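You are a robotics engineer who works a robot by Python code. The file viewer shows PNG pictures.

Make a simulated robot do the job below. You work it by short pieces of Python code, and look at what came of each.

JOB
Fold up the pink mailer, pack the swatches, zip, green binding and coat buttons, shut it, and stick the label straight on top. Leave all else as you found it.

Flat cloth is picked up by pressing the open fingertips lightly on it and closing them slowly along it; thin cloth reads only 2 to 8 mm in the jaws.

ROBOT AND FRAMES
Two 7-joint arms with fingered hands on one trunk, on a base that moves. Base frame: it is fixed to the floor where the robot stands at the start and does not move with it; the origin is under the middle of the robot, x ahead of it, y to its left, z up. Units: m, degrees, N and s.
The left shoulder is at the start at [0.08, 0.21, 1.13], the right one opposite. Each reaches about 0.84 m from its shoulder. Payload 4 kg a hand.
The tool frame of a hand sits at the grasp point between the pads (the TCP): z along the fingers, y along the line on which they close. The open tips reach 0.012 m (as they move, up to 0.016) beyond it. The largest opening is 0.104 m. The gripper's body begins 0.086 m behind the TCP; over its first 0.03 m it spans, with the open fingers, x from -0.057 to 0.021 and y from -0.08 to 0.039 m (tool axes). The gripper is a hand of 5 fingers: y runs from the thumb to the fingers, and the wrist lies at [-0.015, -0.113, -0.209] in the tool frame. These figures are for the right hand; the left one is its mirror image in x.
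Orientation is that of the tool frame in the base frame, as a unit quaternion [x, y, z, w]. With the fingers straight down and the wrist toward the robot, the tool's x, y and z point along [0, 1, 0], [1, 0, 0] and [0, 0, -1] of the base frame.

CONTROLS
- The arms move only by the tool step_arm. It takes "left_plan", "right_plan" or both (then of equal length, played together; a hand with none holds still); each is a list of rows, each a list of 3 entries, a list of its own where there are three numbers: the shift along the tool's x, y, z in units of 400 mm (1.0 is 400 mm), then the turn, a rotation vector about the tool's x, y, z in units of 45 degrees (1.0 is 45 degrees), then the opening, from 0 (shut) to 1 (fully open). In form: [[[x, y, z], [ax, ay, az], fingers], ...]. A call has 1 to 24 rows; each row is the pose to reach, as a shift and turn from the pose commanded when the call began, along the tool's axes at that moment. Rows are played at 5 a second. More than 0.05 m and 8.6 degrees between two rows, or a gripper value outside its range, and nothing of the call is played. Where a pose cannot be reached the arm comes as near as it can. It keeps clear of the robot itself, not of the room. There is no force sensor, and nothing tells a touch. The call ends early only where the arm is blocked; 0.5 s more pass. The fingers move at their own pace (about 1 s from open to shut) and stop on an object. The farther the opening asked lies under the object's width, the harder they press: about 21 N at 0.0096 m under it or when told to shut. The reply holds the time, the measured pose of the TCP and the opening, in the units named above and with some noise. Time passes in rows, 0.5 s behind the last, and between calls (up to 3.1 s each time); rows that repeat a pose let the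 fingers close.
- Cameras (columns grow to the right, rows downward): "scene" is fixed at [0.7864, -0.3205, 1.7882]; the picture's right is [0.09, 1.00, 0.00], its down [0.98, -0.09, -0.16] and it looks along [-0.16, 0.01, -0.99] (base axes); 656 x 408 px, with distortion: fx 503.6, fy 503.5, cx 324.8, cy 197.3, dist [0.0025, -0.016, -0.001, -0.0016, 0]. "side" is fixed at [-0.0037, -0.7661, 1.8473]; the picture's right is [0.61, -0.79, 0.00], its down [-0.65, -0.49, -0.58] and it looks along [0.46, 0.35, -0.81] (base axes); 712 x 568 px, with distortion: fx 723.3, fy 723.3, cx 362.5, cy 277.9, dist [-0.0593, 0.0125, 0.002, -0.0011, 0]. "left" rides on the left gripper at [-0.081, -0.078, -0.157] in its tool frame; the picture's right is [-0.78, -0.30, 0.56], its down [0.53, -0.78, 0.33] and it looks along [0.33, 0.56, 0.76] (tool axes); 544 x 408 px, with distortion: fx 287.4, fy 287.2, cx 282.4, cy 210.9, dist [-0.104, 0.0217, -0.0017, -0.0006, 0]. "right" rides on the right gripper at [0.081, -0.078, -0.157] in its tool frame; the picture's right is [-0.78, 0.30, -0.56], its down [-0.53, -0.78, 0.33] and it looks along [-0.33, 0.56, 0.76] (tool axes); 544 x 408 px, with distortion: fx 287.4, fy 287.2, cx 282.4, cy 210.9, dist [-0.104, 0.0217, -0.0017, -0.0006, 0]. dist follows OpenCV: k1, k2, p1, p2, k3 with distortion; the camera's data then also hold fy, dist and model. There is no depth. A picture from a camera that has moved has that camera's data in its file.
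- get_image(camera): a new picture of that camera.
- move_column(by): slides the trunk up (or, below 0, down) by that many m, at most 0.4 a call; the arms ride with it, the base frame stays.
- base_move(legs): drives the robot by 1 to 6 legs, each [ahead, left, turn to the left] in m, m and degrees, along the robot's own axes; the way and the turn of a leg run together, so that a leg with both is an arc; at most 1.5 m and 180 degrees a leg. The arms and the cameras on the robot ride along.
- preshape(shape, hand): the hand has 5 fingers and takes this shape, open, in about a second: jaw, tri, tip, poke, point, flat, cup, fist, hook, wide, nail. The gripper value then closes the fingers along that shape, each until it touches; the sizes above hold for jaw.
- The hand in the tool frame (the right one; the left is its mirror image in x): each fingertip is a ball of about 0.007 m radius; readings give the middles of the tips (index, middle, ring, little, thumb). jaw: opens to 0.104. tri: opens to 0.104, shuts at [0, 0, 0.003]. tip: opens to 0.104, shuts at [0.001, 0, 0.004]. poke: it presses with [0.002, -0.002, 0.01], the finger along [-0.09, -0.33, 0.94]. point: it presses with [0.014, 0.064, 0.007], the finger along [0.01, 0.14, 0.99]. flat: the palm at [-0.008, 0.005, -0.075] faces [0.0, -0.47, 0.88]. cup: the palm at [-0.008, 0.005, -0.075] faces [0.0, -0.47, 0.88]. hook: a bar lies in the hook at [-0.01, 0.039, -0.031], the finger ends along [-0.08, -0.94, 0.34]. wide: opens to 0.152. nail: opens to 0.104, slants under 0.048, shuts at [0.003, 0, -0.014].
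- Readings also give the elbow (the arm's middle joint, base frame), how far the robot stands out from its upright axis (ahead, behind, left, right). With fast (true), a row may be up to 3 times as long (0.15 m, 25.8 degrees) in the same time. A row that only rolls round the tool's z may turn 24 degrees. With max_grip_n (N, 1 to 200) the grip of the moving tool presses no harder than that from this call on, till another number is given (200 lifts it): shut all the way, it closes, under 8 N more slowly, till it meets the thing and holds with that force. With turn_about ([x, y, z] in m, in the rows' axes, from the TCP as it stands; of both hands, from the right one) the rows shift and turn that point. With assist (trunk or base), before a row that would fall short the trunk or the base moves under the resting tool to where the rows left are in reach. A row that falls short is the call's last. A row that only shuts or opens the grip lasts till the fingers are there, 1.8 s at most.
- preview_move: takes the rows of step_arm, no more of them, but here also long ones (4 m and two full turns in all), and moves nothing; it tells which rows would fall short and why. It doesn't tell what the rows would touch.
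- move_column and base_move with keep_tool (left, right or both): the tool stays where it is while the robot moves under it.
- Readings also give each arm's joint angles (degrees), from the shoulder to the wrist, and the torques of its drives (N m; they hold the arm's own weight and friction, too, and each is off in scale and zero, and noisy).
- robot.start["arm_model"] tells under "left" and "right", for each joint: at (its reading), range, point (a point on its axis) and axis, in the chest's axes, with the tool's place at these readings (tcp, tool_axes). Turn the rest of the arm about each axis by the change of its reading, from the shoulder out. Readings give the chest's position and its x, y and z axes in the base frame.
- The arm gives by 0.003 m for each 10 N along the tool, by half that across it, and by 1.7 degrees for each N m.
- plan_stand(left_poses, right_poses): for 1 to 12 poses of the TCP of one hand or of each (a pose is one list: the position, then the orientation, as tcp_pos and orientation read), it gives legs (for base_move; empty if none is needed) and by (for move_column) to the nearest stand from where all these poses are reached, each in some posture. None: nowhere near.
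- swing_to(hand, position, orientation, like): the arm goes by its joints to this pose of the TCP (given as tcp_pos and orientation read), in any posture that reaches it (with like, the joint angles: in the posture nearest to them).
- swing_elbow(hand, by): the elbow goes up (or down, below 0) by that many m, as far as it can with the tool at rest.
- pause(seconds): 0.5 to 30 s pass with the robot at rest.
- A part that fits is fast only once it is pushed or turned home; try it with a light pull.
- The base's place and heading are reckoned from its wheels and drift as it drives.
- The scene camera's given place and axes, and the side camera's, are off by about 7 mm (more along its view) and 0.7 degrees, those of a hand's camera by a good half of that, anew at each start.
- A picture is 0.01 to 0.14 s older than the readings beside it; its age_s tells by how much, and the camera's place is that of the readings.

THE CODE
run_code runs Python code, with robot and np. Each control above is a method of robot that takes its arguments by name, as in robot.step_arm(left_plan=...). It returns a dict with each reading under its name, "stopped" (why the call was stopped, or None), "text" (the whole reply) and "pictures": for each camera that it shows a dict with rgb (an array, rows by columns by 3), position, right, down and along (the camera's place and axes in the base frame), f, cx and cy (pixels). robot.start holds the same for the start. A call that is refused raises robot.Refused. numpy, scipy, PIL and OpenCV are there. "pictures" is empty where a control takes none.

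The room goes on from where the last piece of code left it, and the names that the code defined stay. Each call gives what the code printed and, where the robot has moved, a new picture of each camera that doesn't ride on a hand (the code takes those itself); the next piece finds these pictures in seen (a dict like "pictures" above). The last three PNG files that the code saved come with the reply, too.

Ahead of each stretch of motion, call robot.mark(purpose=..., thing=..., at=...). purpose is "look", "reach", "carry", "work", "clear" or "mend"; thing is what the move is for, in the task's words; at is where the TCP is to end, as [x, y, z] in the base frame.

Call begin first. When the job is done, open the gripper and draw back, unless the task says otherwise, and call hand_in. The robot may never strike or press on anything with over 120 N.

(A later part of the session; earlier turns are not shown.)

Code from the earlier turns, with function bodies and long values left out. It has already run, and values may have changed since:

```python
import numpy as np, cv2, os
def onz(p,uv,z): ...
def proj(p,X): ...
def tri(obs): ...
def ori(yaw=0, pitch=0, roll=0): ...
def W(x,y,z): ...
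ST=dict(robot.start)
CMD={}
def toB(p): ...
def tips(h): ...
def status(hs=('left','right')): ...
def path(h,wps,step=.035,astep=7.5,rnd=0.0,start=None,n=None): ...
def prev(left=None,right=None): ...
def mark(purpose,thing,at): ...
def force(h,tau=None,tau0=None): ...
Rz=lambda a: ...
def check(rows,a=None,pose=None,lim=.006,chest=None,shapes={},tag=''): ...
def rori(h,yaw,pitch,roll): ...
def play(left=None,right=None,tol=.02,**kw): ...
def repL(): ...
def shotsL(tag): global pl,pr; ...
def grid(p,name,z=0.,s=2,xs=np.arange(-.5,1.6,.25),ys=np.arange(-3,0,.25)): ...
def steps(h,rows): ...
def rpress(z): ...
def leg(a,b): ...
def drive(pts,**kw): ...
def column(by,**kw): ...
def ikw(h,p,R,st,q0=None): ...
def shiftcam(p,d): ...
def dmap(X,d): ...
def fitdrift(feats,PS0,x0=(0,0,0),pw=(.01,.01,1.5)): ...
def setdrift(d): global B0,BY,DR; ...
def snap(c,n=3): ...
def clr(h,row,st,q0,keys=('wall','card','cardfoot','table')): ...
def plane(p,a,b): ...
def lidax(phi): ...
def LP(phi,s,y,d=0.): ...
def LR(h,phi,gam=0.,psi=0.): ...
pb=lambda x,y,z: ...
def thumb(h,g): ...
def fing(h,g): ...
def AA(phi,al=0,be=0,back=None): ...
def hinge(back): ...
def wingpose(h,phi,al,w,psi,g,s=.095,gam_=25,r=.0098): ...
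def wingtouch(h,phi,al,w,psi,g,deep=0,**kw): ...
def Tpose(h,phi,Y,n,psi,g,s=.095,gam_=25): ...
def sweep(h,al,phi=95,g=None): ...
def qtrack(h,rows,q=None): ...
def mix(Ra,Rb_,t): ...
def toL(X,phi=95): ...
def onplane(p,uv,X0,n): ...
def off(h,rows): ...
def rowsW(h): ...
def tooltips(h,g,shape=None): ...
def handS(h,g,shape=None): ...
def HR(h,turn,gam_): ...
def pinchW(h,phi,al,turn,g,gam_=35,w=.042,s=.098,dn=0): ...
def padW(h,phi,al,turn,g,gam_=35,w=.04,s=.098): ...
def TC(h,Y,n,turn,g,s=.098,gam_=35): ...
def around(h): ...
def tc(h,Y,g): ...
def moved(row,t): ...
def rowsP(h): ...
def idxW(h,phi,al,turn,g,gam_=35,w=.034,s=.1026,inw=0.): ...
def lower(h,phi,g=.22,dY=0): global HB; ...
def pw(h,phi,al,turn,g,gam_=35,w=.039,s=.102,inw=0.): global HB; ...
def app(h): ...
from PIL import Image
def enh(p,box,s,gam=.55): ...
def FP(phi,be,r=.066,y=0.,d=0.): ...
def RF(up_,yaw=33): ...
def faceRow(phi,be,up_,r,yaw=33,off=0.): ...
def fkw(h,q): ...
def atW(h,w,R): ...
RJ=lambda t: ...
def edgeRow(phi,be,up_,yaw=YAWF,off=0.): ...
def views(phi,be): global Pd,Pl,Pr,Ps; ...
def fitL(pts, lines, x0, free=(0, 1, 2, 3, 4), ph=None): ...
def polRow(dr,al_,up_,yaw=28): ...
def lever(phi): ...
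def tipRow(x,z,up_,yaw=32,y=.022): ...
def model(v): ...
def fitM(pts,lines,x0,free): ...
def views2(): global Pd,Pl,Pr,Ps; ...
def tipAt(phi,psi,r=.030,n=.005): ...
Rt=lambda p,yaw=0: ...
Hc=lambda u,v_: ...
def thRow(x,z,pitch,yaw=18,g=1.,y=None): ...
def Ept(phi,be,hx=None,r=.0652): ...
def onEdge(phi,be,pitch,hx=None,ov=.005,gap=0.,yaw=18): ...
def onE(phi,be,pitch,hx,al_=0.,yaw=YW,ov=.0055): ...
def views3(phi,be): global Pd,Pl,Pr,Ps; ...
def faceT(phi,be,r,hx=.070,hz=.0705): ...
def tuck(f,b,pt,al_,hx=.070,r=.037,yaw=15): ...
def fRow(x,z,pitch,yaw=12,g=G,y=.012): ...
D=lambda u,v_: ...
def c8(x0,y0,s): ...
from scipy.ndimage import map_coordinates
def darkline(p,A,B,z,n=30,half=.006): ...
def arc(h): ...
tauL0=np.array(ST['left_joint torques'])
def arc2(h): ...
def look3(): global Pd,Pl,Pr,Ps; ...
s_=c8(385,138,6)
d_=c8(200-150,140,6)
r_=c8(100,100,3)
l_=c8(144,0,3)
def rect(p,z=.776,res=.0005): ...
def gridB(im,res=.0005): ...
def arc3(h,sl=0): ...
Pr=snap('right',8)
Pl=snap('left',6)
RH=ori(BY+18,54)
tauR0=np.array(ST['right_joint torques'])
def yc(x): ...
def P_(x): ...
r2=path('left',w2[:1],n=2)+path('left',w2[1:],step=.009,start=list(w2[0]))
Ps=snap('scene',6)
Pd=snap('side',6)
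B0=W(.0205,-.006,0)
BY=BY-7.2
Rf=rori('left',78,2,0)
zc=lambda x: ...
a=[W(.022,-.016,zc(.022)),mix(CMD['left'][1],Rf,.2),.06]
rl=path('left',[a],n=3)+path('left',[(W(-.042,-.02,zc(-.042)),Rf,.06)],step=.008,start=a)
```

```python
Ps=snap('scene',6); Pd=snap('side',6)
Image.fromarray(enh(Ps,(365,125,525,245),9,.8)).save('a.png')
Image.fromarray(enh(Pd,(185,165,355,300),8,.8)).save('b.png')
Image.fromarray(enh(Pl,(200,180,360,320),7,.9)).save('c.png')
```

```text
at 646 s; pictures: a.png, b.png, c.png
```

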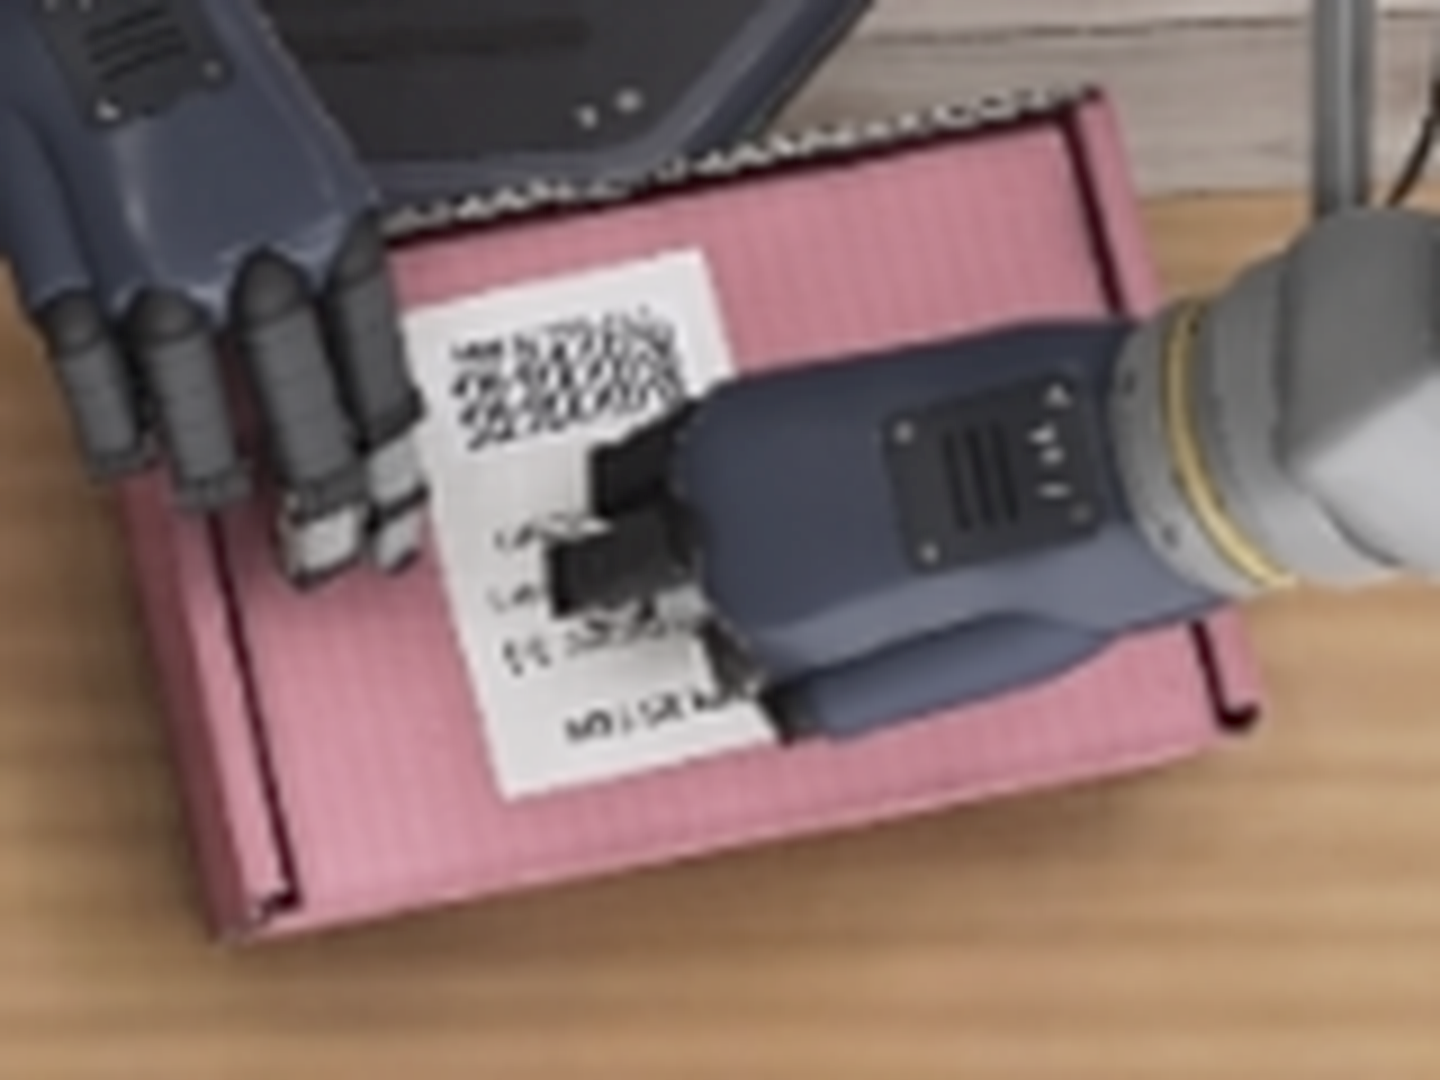

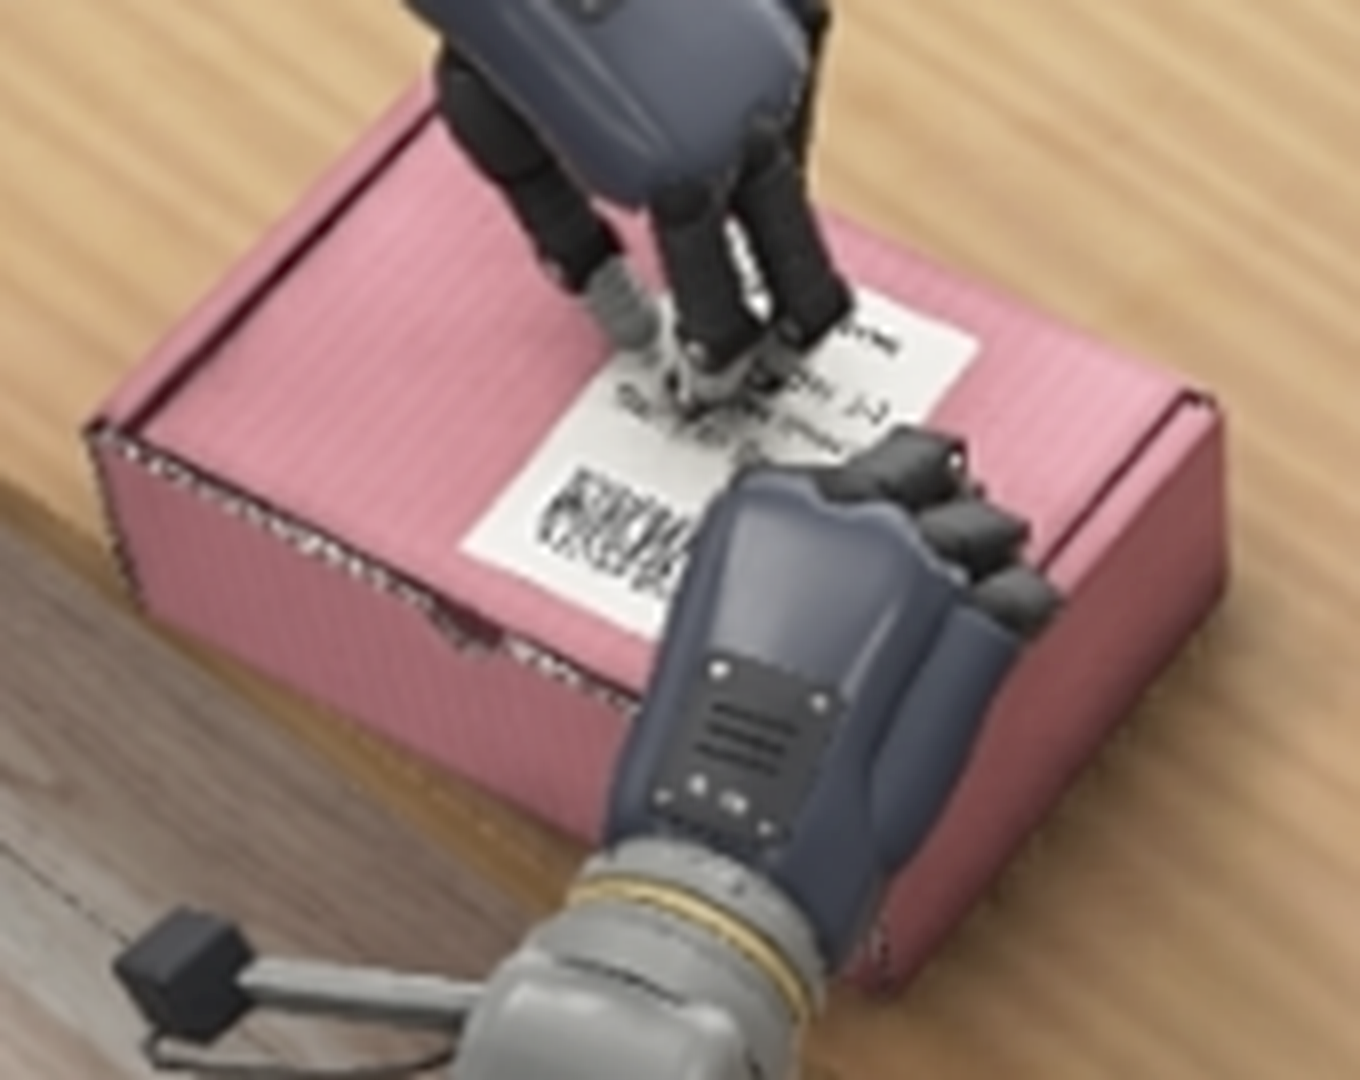

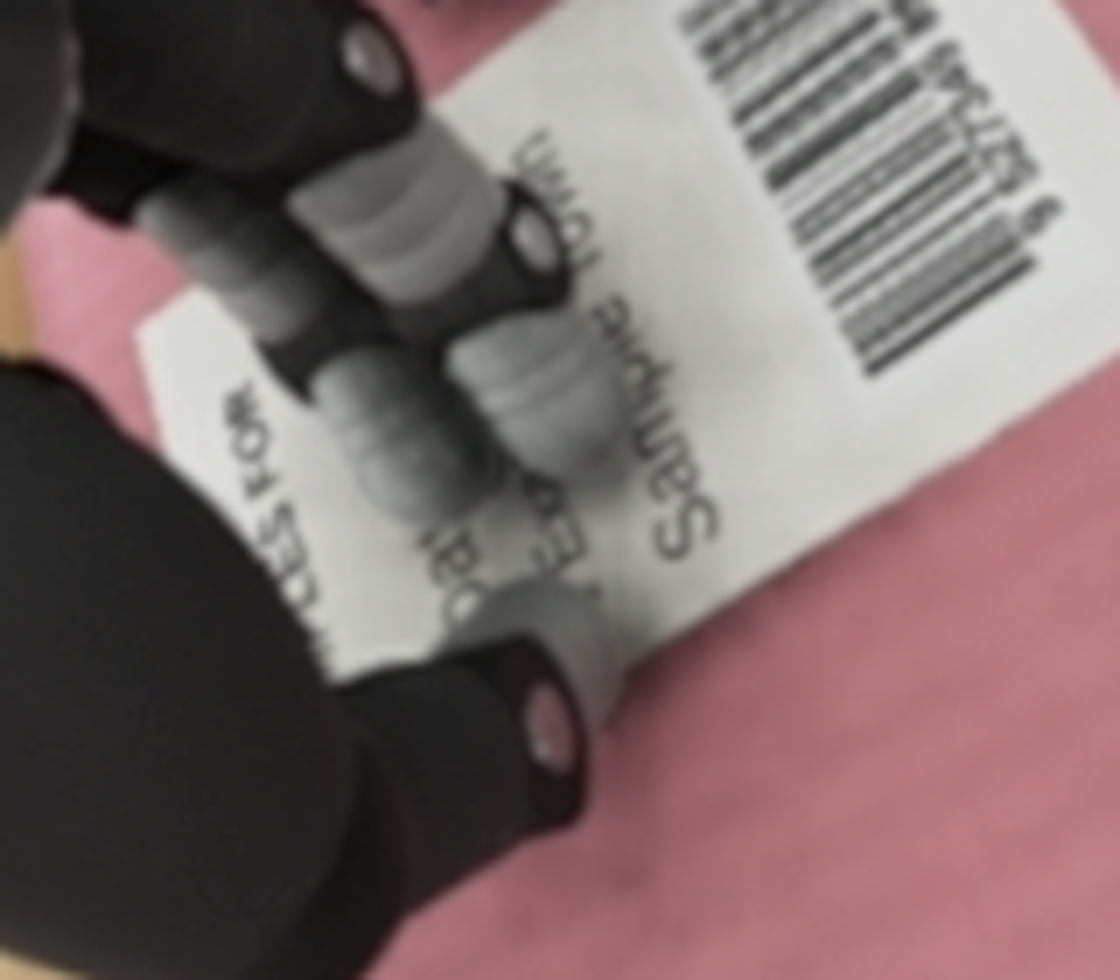

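```python
s9=c8(365,125,9); d8=c8(185,165,8)
C={}
for k,o in {'labFL':[(Ps,s9(700,249)),(Pd,d8(457,546))],'labRR':[(Ps,s9(508,802)),(Pd,d8(981,342))],'boxFL':[(Ps,s9(1096,94)),(Pd,d8(98,426))],'boxRR':[(Ps,s9(270,903)),(Pd,d8(1198,398))],'lidFL':[(Ps,s9(1058,125)),(Pd,d8(143,432))]}.items():
    X,res=tri(o); C[k]=X; print(k,X,res)
RL_=onz(Ps,s9(1243,714),.777); fw_=[onz(Ps,s9(*uv),.775) for uv in ((400,217),(1070,97))]
e=fw_[1]-fw_[0]; yw=np.degrees(np.arctan2(-e[0],e[1])); e2=RL_-C['boxRR']; print('yaw',yw,np.degrees(np.arctan2(-e2[0],e2[1])))
BY=yw; B0=np.r_[(C['boxFL']-Rz(yw)@np.array([-.0755,.114,0]))[:2],.7048]; print(B0,BY,{k:toB(v).round(4) for k,v in C.items()},toB(RL_))
print('left tips',[toB(t) for t in tips('left')],'right tips',[toB(t) for t in tips('right')])
p0,R0,_=CMD['left']
rl=[[p0+[0,0,.002],R0,.35],[p0+[0,0,.003],R0,.35],[p0+[0,0,.004],R0,.35],[p0+[0,0,.008],R0,.35],[p0+[0,0,.013],R0,.35]]
mark('clear','label',rl[-1][0])
play(left=rl)
status(); print(force('left',tau0=tauL0),force('right',tau0=tauR0))
def look4():
    global Ps,Pd,Pr,Pl
    Ps=snap('scene',4); Pd=snap('side',4); Pr=snap('right',3); Pl=snap('left',3)
    Image.fromarray(enh(Pr,(60,80,420,400),3,.6)).save('a.png')
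    Image.fromarray(enh(Pl,(144,0,544,408),3,.7)).save('b.png')
    Image.fromarray(np.hstack([enh(Ps,(365,125,535,260),6,.8),enh(Pd,(185,145,355,280),6,.8)])).save('c.png')
look4()
```

```text
labFL [ 0.567  -0.042   0.7726] [array([ 0.2, -0.1]), array([0.2, 0. ])]
labRR [ 0.6896 -0.1042  0.7762] [array([ 0.1, -0.1]), array([ 0., -0.])]
boxFL [0.5414 0.0526 0.7755] [array([-0.1,  0.1]), array([-0.2, -0.1])]
boxRR [ 0.7063 -0.1597  0.7778] [array([ 0.4, -0.3]), array([0.5, 0.1])]
lidFL [0.5473 0.0434 0.774 ] [array([-0.1,  0.1]), array([-0.1, -0.1])]
yaw 4.270730787217215 4.7820280360074605
[ 0.6252 -0.0555  0.7048] 4.270730787217215 {'labFL': array([-0.057 ,  0.0178,  0.0678]), 'labRR': array([ 0.0606, -0.0534,  0.0714]), 'boxFL': array([-0.0755,  0.114 ,  0.0707]), 'boxRR': array([ 0.0731, -0.11  ,  0.073 ]), 'lidFL': array([-0.0703,  0.1044,  0.0692])} [0.0711 0.1133 0.0722]
left tips [array([ 0.0036, -0.0037,  0.0741]), array([ 0.0205, -0.0073,  0.0757]), array([0.0365, 0.0171, 0.1416]), array([0.0483, 0.0175, 0.1457]), array([0.0146, 0.019 , 0.076 ])] right tips [array([-0.0004, -0.0685,  0.0758]), array([-0.0019, -0.0876,  0.0738]), array([-0.0535, -0.1136,  0.1053]), array([-0.056 , -0.1257,  0.1065]), array([-0.0042, -0.0782,  0.0752])]
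t 647.6 stopped None chest [0.1853, -0.0011, 1.1785]
left tcp [ 0.6341 -0.0446  0.7894] B [0.0097 0.0102 0.0846] err mm [-1.6 -0.8 -1.1] ang [ 0.1 -0.1  0.1] w 0.0379
   q [-16.0, 24.9, -1.1, 79.8, 36.4, -88.5, -64.2] tau [-0.54, 10.91, 0.22, 6.12, 0.84, 0.33, 0.06] elbow [0.376, 0.175, 0.8998]
right tcp [ 0.6255 -0.1347  0.7798] B [-0.0056 -0.079   0.075 ] err mm [ 0.5 -0.1  2.8] ang [ 0.3 -0.  -0.1] w 0.0001
   q [-33.9, -25.2, 15.1, 89.8, 7.0, 25.6, 0.2] tau [0.03, -0.02, 1.15, 4.01, 0.04, 0.12, -0.09] elbow [0.1256, -0.2859, 0.9162]
[ 1.7249 -0.7084  0.9185] [-4.6179 -1.8171  6.1616]
at 648 s; pictures: scene, side, a.png, b.png
```

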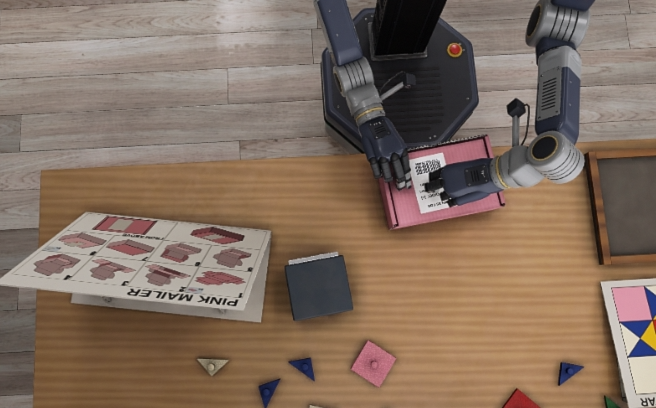

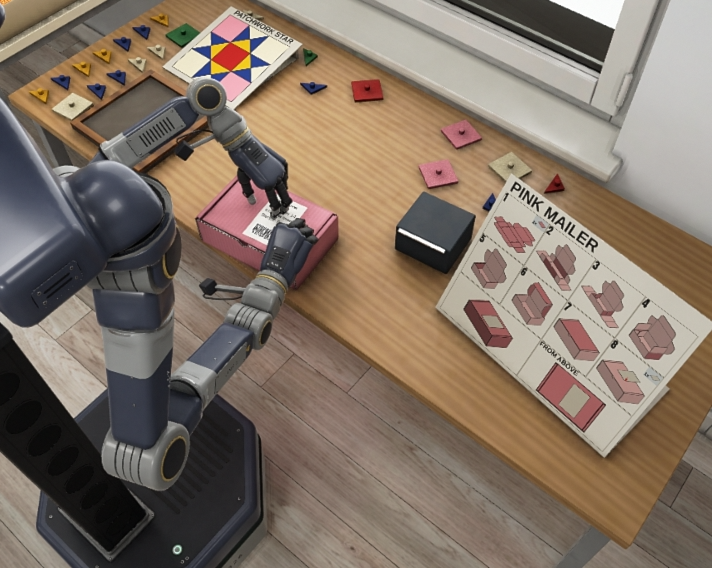

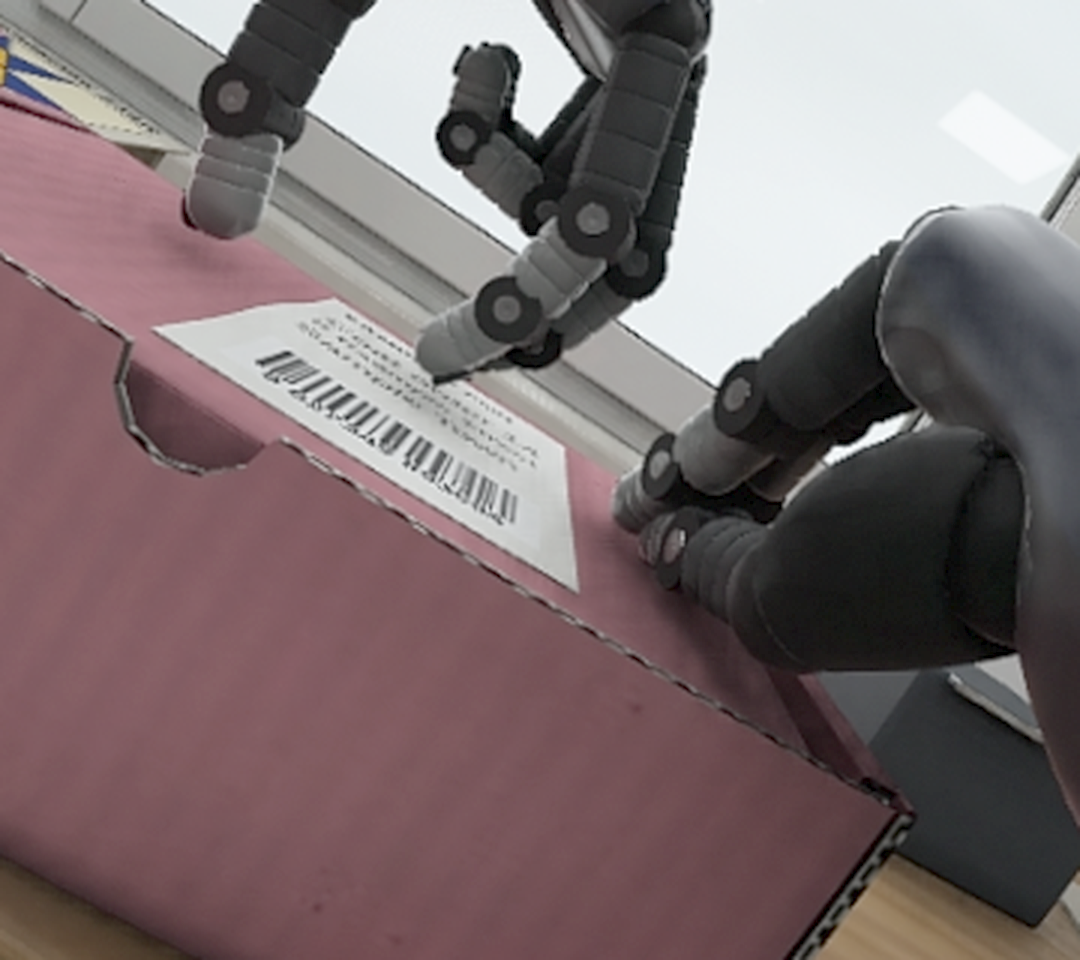

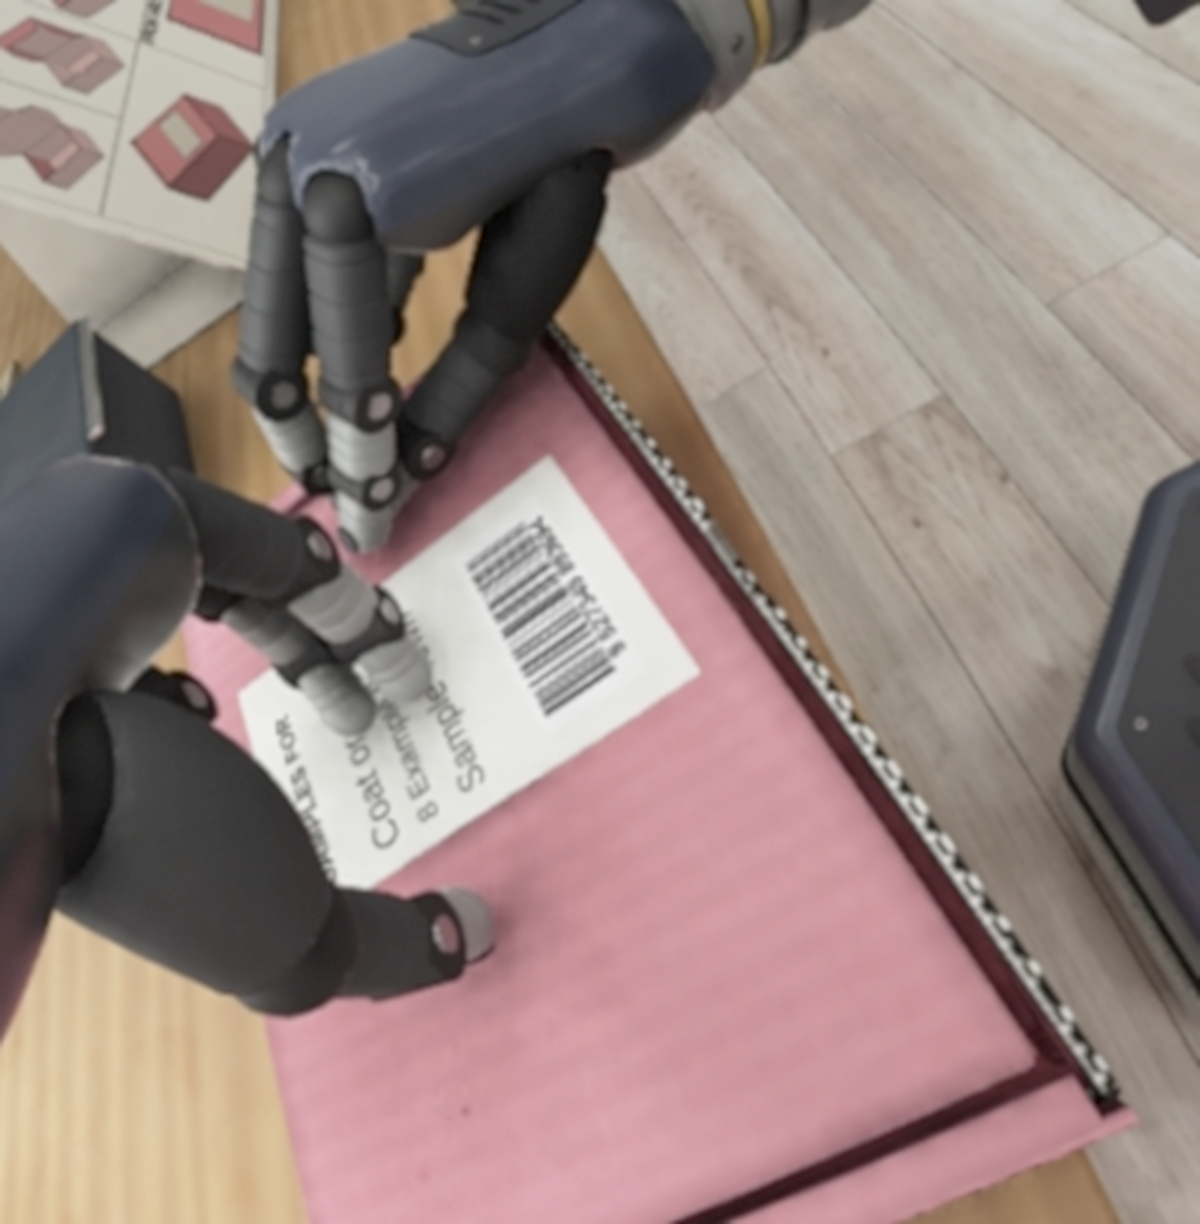

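```python
Pr=snap('right',10); Pl=snap('left',6)
Image.fromarray(enh(Pr,(100,160,200,220),14,.7)).save('a.png')
def edgefit(p,A,B,n=14,half=.005,sign=1):
    g=p['rgb'].astype(float)[...,1]; out=[]
    A=np.array(A);B=np.array(B); d=(B-A)/np.linalg.norm(B-A); nrm=np.array([-d[1],d[0],0]); nrm/=np.linalg.norm(nrm)
    for t in np.linspace(0,1,n):
        c=A+(B-A)*t; s=np.linspace(-half,half,81); uv=proj(p,c+s[:,None]*nrm)
        v=map_coordinates(g,[uv[:,1],uv[:,0]],order=1); dv=np.clip(sign*np.gradient(v),0,None)**3
        out.append(c+nrm*(s@dv/dv.sum()))
    return np.array([toB(o) for o in out])
for nm,p,x1,h in (('right',Pr,.052,.012),('left',Pl,.025,.007),('side',Pd,.0,.006)):
    E=edgefit(p,W(-.052,.019,.067),W(x1,.0205,.067+(x1+.052)*.035),half=h,sign=-1)
    k=np.polyfit(E[:,0],E[:,1],1); print(nm,'yaw',np.degrees(k[0]).round(2),'res mm',((E[:,1]-np.polyval(k,E[:,0]))*1000).round(1))
Image.fromarray(enh(Pl,(230,200,400,330),7,.9)).save('b.png')
```

```text
right yaw 3.28 res mm [ 2.7  2.6 -6.2 -7.2  1.6  3.2  3.5 -1.   3.2  0.7 -3.   1.5  0.5 -2.4]
left yaw 2.16 res mm [ 0.1  0.   0.1  0.1  0.1  0.  -0.1 -0.1 -0.3 -0.2 -0.2 -0.2  0.1  0.5]
side yaw 3.09 res mm [ 0.3 -0.  -0.1  0.2  0.2 -0.4 -0.4 -0.2 -0.1  0.3  0.3 -0.   0.1 -0. ]
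at 648 s; pictures: a.png, b.png
```

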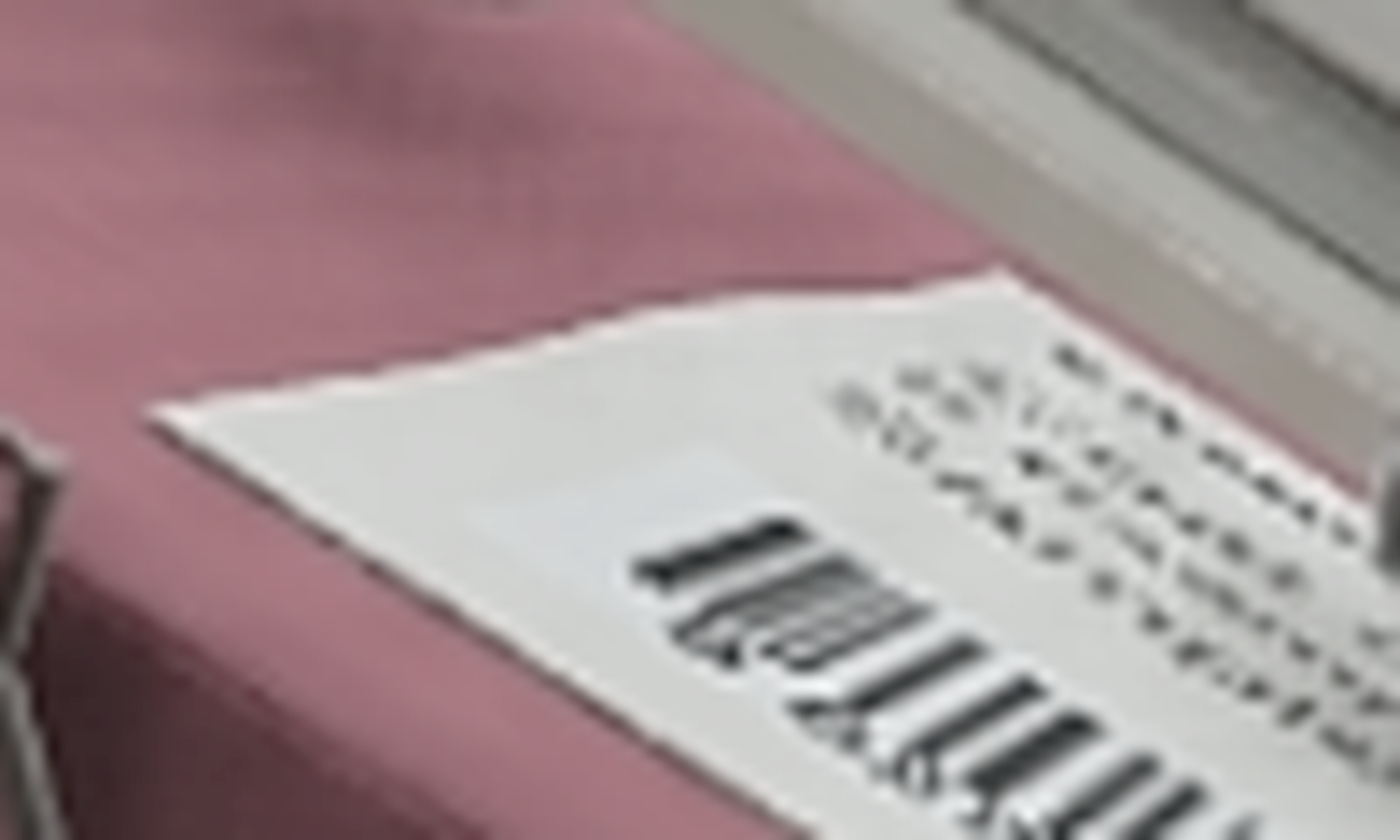

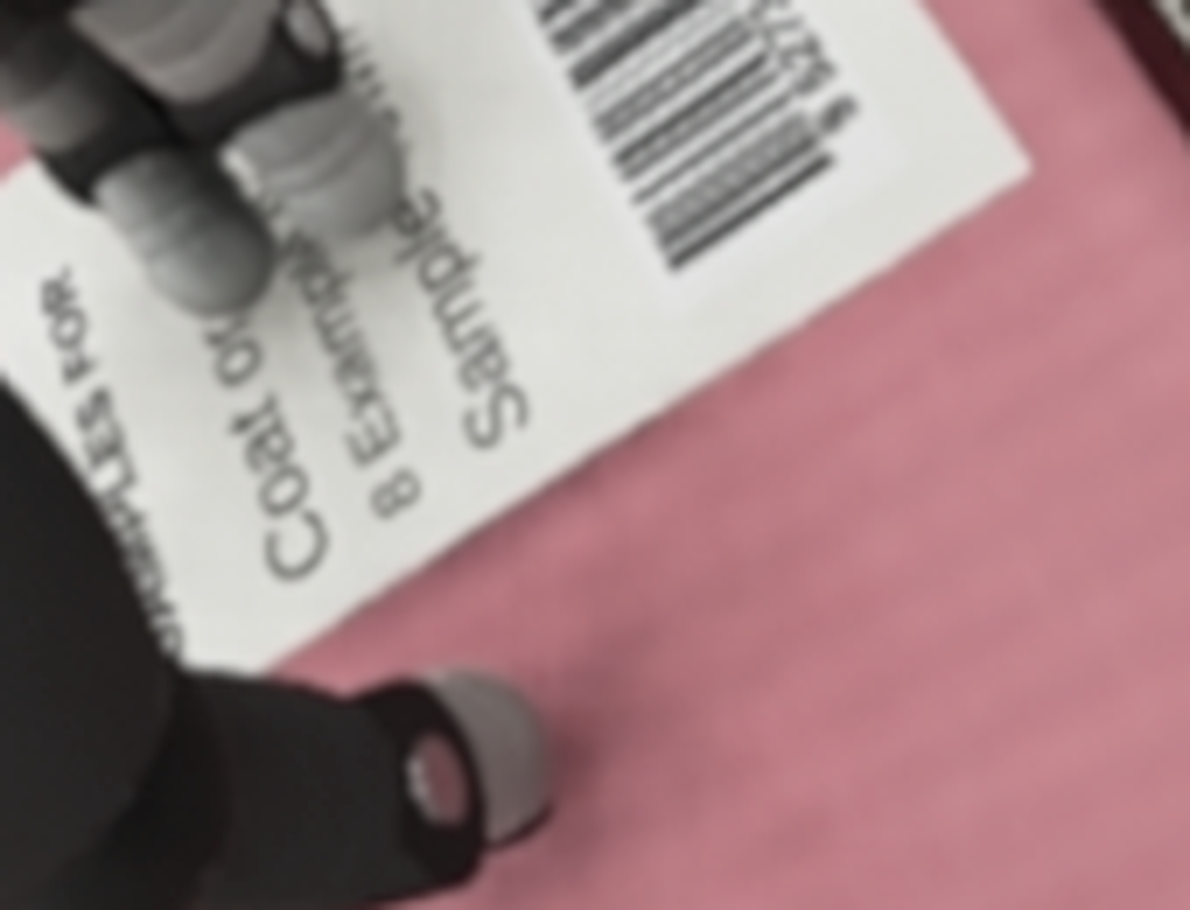

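```python
Ra=rori('left',84,-3,0); t_=np.array(tooltips('left',.35))@Ra.T
print((t_@Rz(BY)).round(4))
mid_=(t_[0]+t_[1])/2
Pa=W(.012,.0115,.0755-.0055)-mid_; print(toB(Pa))
rl=path('left',[(Pa+[0,0,.016],Ra,.35)],step=.009)
rl+=path('left',[(Pa,Ra,.35)],step=.0055,start=rl[-1])
mark('work','label',Pa)
play(left=rl); print(force('left',tau0=tauL0),[toB(t) for t in tips('left')])
play(left=path('left',[(Pa+[0,0,.022],Ra,.35)],step=.008))
look4(); Pr=snap('right',10)
Image.fromarray(enh(Pr,(100,150,240,250),9,.7)).save('a.png')
```

```text
[[-0.0063 -0.0258 -0.005 ]
 [ 0.0111 -0.0239 -0.0053]
 [ 0.0241  0.0059  0.0643]
 [ 0.0366  0.0071  0.0689]
 [-0.0027  0.0262 -0.0013]]
[0.0096 0.0364 0.0751]
[ 2.5601 -4.0948 12.3961] [array([0.0016, 0.01  , 0.0749]), array([0.0201, 0.0113, 0.0764]), array([0.0322, 0.0413, 0.1361]), array([0.0435, 0.0431, 0.1427]), array([0.0058, 0.0602, 0.0782])]
at 650 s; pictures: scene, side, b.png, a.png
```

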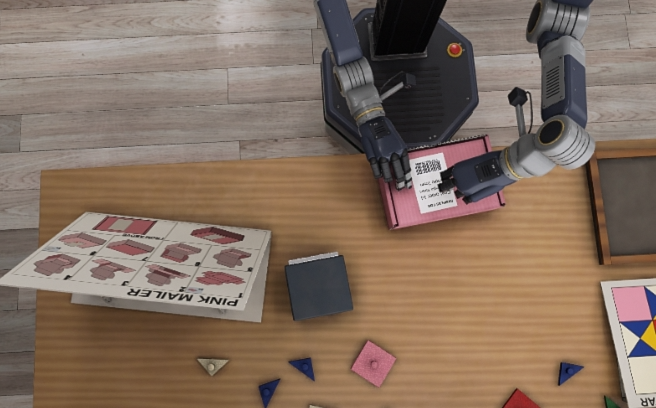

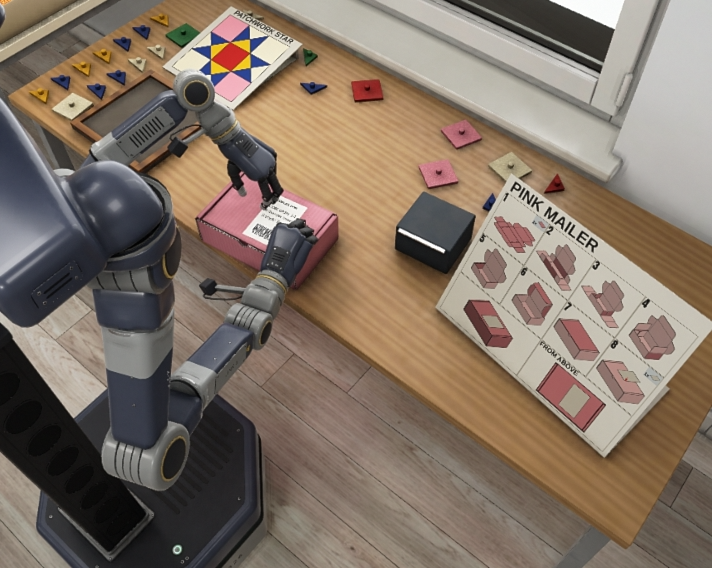

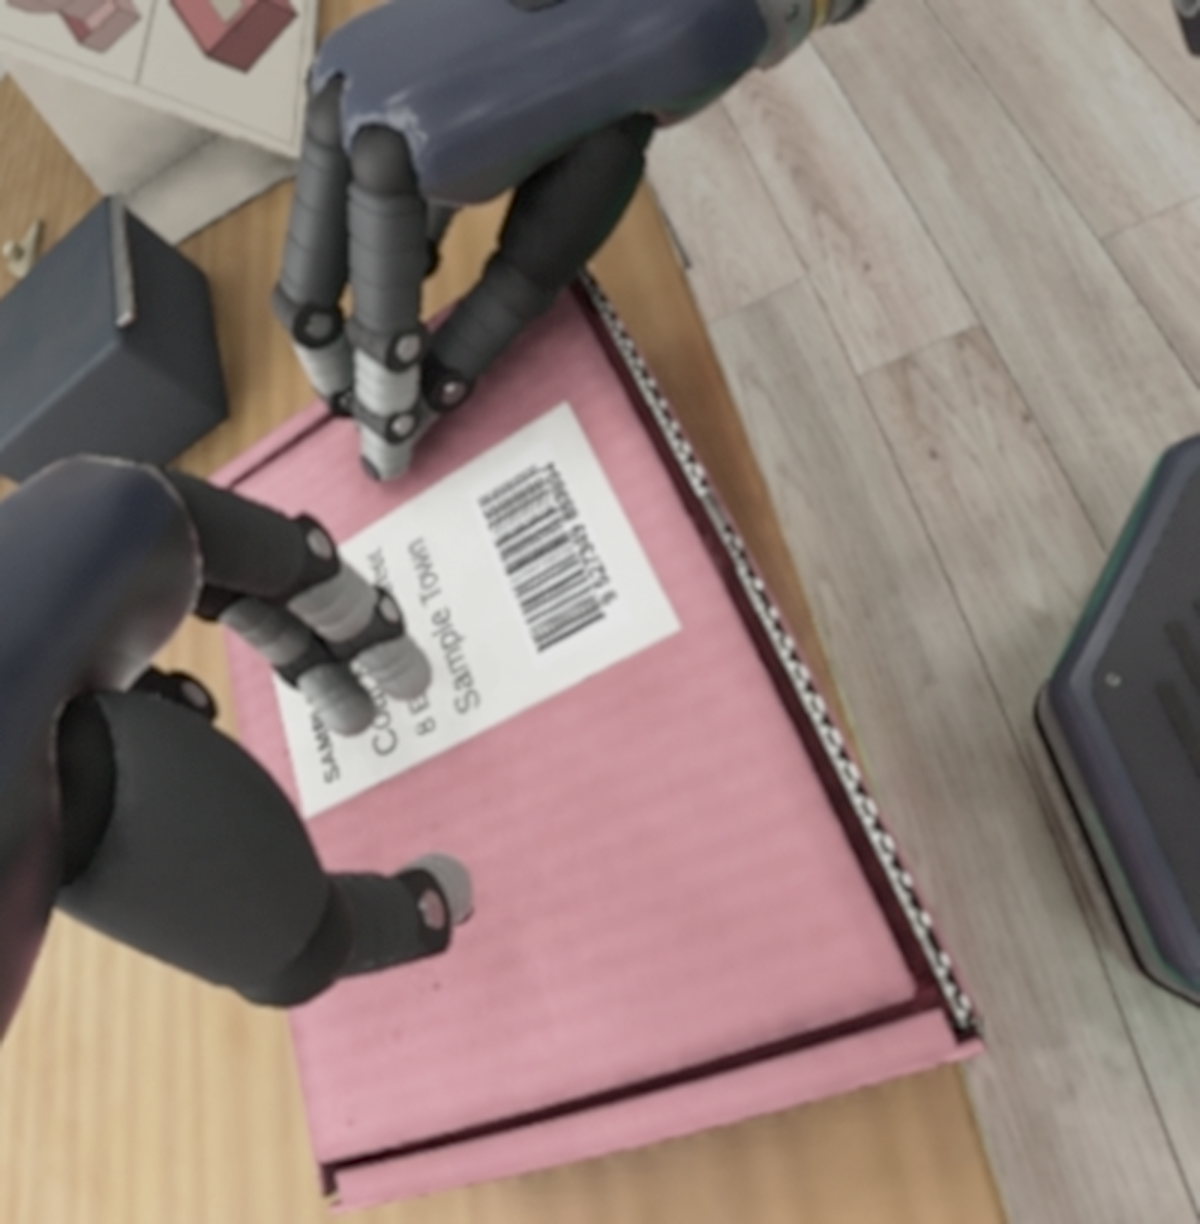

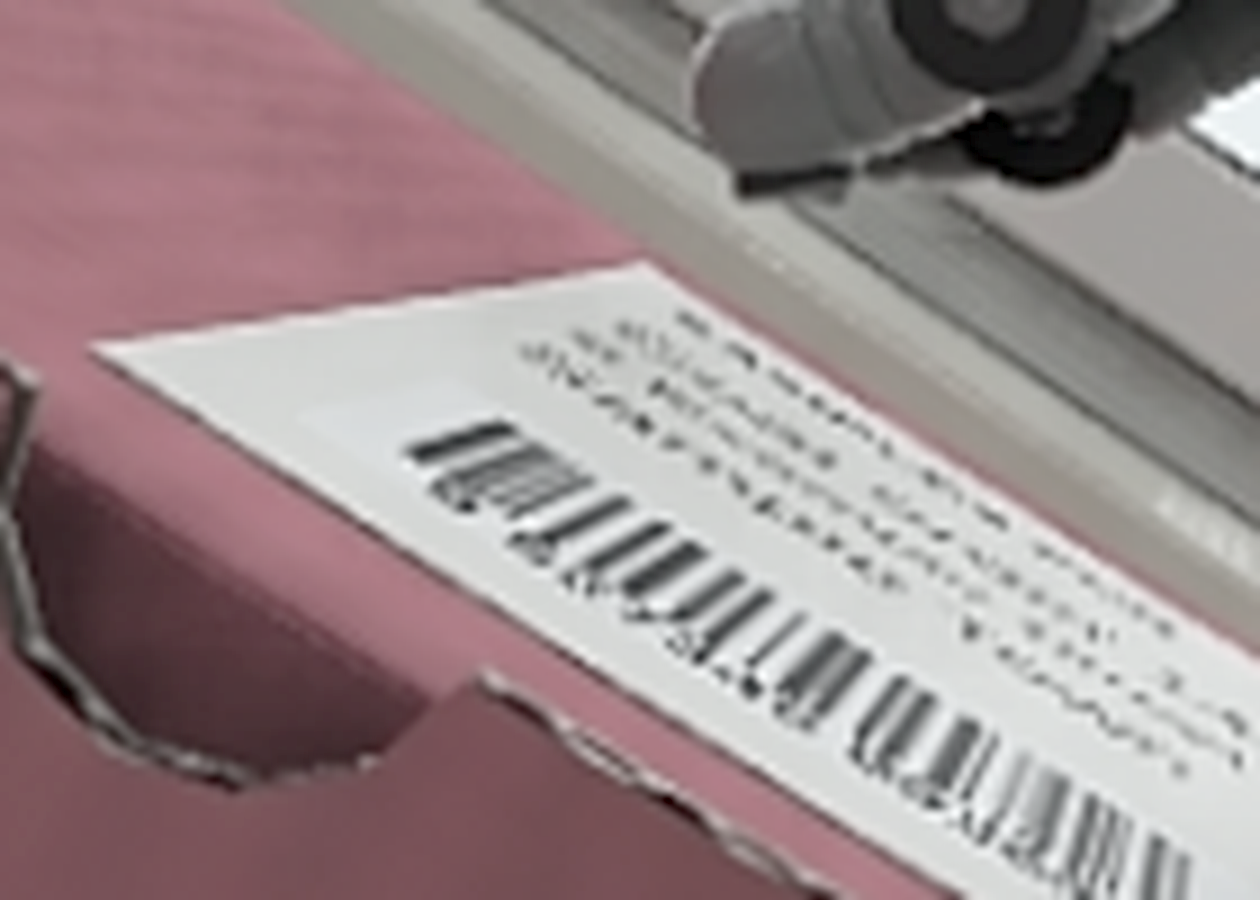

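```python
RP=rori('left',80,2,0)
for yw_,pit in ((0,62),(8,62),(15,60)):
    RF_=ori(BY+yw_,pit)
    rr=path('right',[(W(-.012,-.079,.10),None,0),(W(-.095,-.03,.108),mix(RH,RF_,.7),0),(W(-.108,.0,.07),RF_,0),(W(-.10,.004,.046),RF_,0),(W(-.036,.004,.046),RF_,0)],step=.025,rnd=.6)
    q=qtrack('right',rr); print(yw_,pit,q[::2],q[-1])
RF_=ori(BY+0,62)
rr=path('right',[(W(-.012,-.079,.10),None,0),(W(-.095,-.03,.108),mix(RH,RF_,.7),0),(W(-.108,.0,.07),RF_,0),(W(-.10,.004,.046),RF_,0),(W(-.036,.004,.046),RF_,0)],step=.025,rnd=.6)
prev(right=rr)
rl=path('left',[(W(.11,.012,.11),RP,.3),(W(.134,.004,.095),RP,.3),(W(.134,.004,.063),RP,.3)],step=.025,rnd=.6)
print(qtrack('left',rl)[-1]); prev(left=rl)
S_=handS('right',0,'tri'); print(type(S_), np.array(S_[0]).shape if hasattr(S_,'__len__') else '')
```

```text
0 62 [[-33, -28, 14, 95, 7, 23, 0], [-19, -33, -1, 98, 12, 29, -12], [-10, -38, -13, 97, 15, 40, -21], [-3, -36, -23, 85, 16, 52, -26], [0, -29, -27, 76, 18, 55, -26], [3, -22, -30, 73, 21, 50, -27]] [3, -22, -30, 73, 21, 50, -27]
8 62 [[-33, -28, 14, 95, 7, 23, 0], [-24, -33, 3, 98, 10, 29, -8], [-17, -38, -7, 97, 11, 38, -14], [-13, -35, -15, 87, 12, 49, -18], [-11, -28, -17, 78, 13, 51, -18], [-10, -21, -17, 75, 14, 47, -17]] [-10, -21, -17, 75, 14, 47, -17]
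15 60 [[-33, -28, 14, 95, 7, 23, 0], [-27, -33, 6, 98, 8, 28, -4], [-24, -39, -2, 99, 8, 35, -8], [-22, -36, -7, 90, 8, 44, -11], [-21, -29, -8, 81, 9, 46, -11], [-22, -22, -5, 78, 8, 41, -8]] [-22, -22, -5, 78, 8, 41, -8]
right every row is in reach
right fingertips at the last pose, as now bent (base frame): [[0.595, -0.044, 0.753], [0.594, -0.063, 0.75], [0.536, -0.083, 0.773], [0.531, -0.095, 0.774], [0.59, -0.053, 0.751]]
[-14, 43, 2, 49, 34, -74, -66]
left every row is in reach
left fingertips at the last pose, as now bent (base frame): [[0.755, -0.068, 0.764], [0.773, -0.064, 0.764], [0.779, -0.026, 0.823], [0.79, -0.022, 0.829], [0.751, -0.016, 0.763]]
<class 'tuple'> (64, 4)
at 650 s; pictures: scene, side
```

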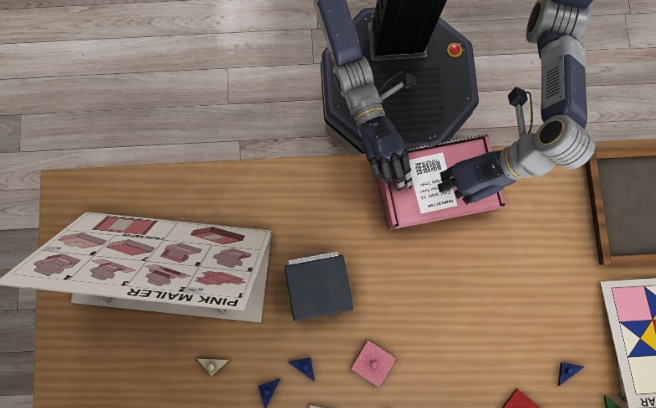

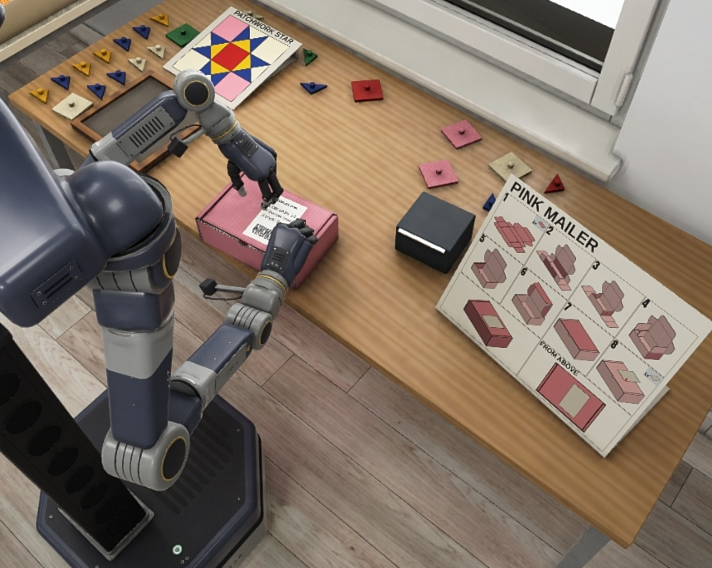

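```python
RF_=ori(BY+2,66)
rr=path('right',[(W(-.012,-.079,.10),None,0),(W(-.095,-.03,.108),mix(RH,RF_,.7),0),(W(-.108,.0,.07),RF_,0),(W(-.10,.004,.046),RF_,0)],step=.025,rnd=.6)
rl=path('left',[(W(.11,.012,.11),RP,.3),(W(.134,.004,.095),RP,.3),(W(.134,.004,.063),RP,.3)],n=len(rr),rnd=.6)
push=path('right',[(W(-.047,.004,.046),RF_,0)],step=.009,start=rr[-1])
print(len(rr),steps('right',rr),steps('left',rl))
mark('mend','pink mailer',push[-1][0])
play(left=rl,right=rr+push)
tauL1=np.array(ST['left_joint torques']); tauR1=np.array(ST['right_joint torques'])
status(); print([toB(t) for t in tips('left')],[toB(t) for t in tips('right')])
look4(); Image.fromarray(np.hstack([enh(Ps,(365,135,535,270),6,.8),enh(Pd,(185,135,355,270),6,.8)])).save('a.png')
```

```text
9 (np.float64(0.022), np.float64(2.4)) (np.float64(0.018), np.float64(1.1))
t 653.9 stopped None chest [0.1865, -0.0006, 1.1787]
left tcp [ 0.7575 -0.0419  0.7684] B [0.133  0.0037 0.0636] err mm [-1.  -0.4  0.6] ang [ 0.   0.3 -0. ] w 0.0325
   q [-14.3, 42.3, 3.1, 49.8, 32.9, -74.3, -65.9] tau [-0.5, 14.38, 0.12, 5.78, 0.89, -0.01, 0.06] elbow [0.4508, 0.1511, 0.9433]
right tcp [ 0.5792 -0.0557  0.7503] B [-0.0459  0.0032  0.0455] err mm [ 1.2 -0.7 -0.5] ang [ 0.   0.2 -0.1] w 0.0001
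   q [-2.9, -20.9, -25.8, 69.7, 18.8, 57.0, -23.8] tau [0.15, 0.73, -0.73, 6.06, -0.3, 0.94, 0.1] elbow [0.1315, -0.2216, 0.9074]
[array([ 0.1276, -0.02  ,  0.0602]), array([ 0.1453, -0.0166,  0.0608]), array([0.1563, 0.0167, 0.1175]), array([0.1668, 0.0204, 0.1247]), array([0.13  , 0.0267, 0.0591])] [array([-0.0406,  0.0134,  0.0472]), array([-0.0438, -0.0067,  0.0443]), array([-0.1041, -0.0237,  0.0669]), array([-0.1095, -0.0354,  0.0667]), array([-0.0441,  0.0053,  0.0463])]
at 655 s; pictures: scene, side, b.png
```

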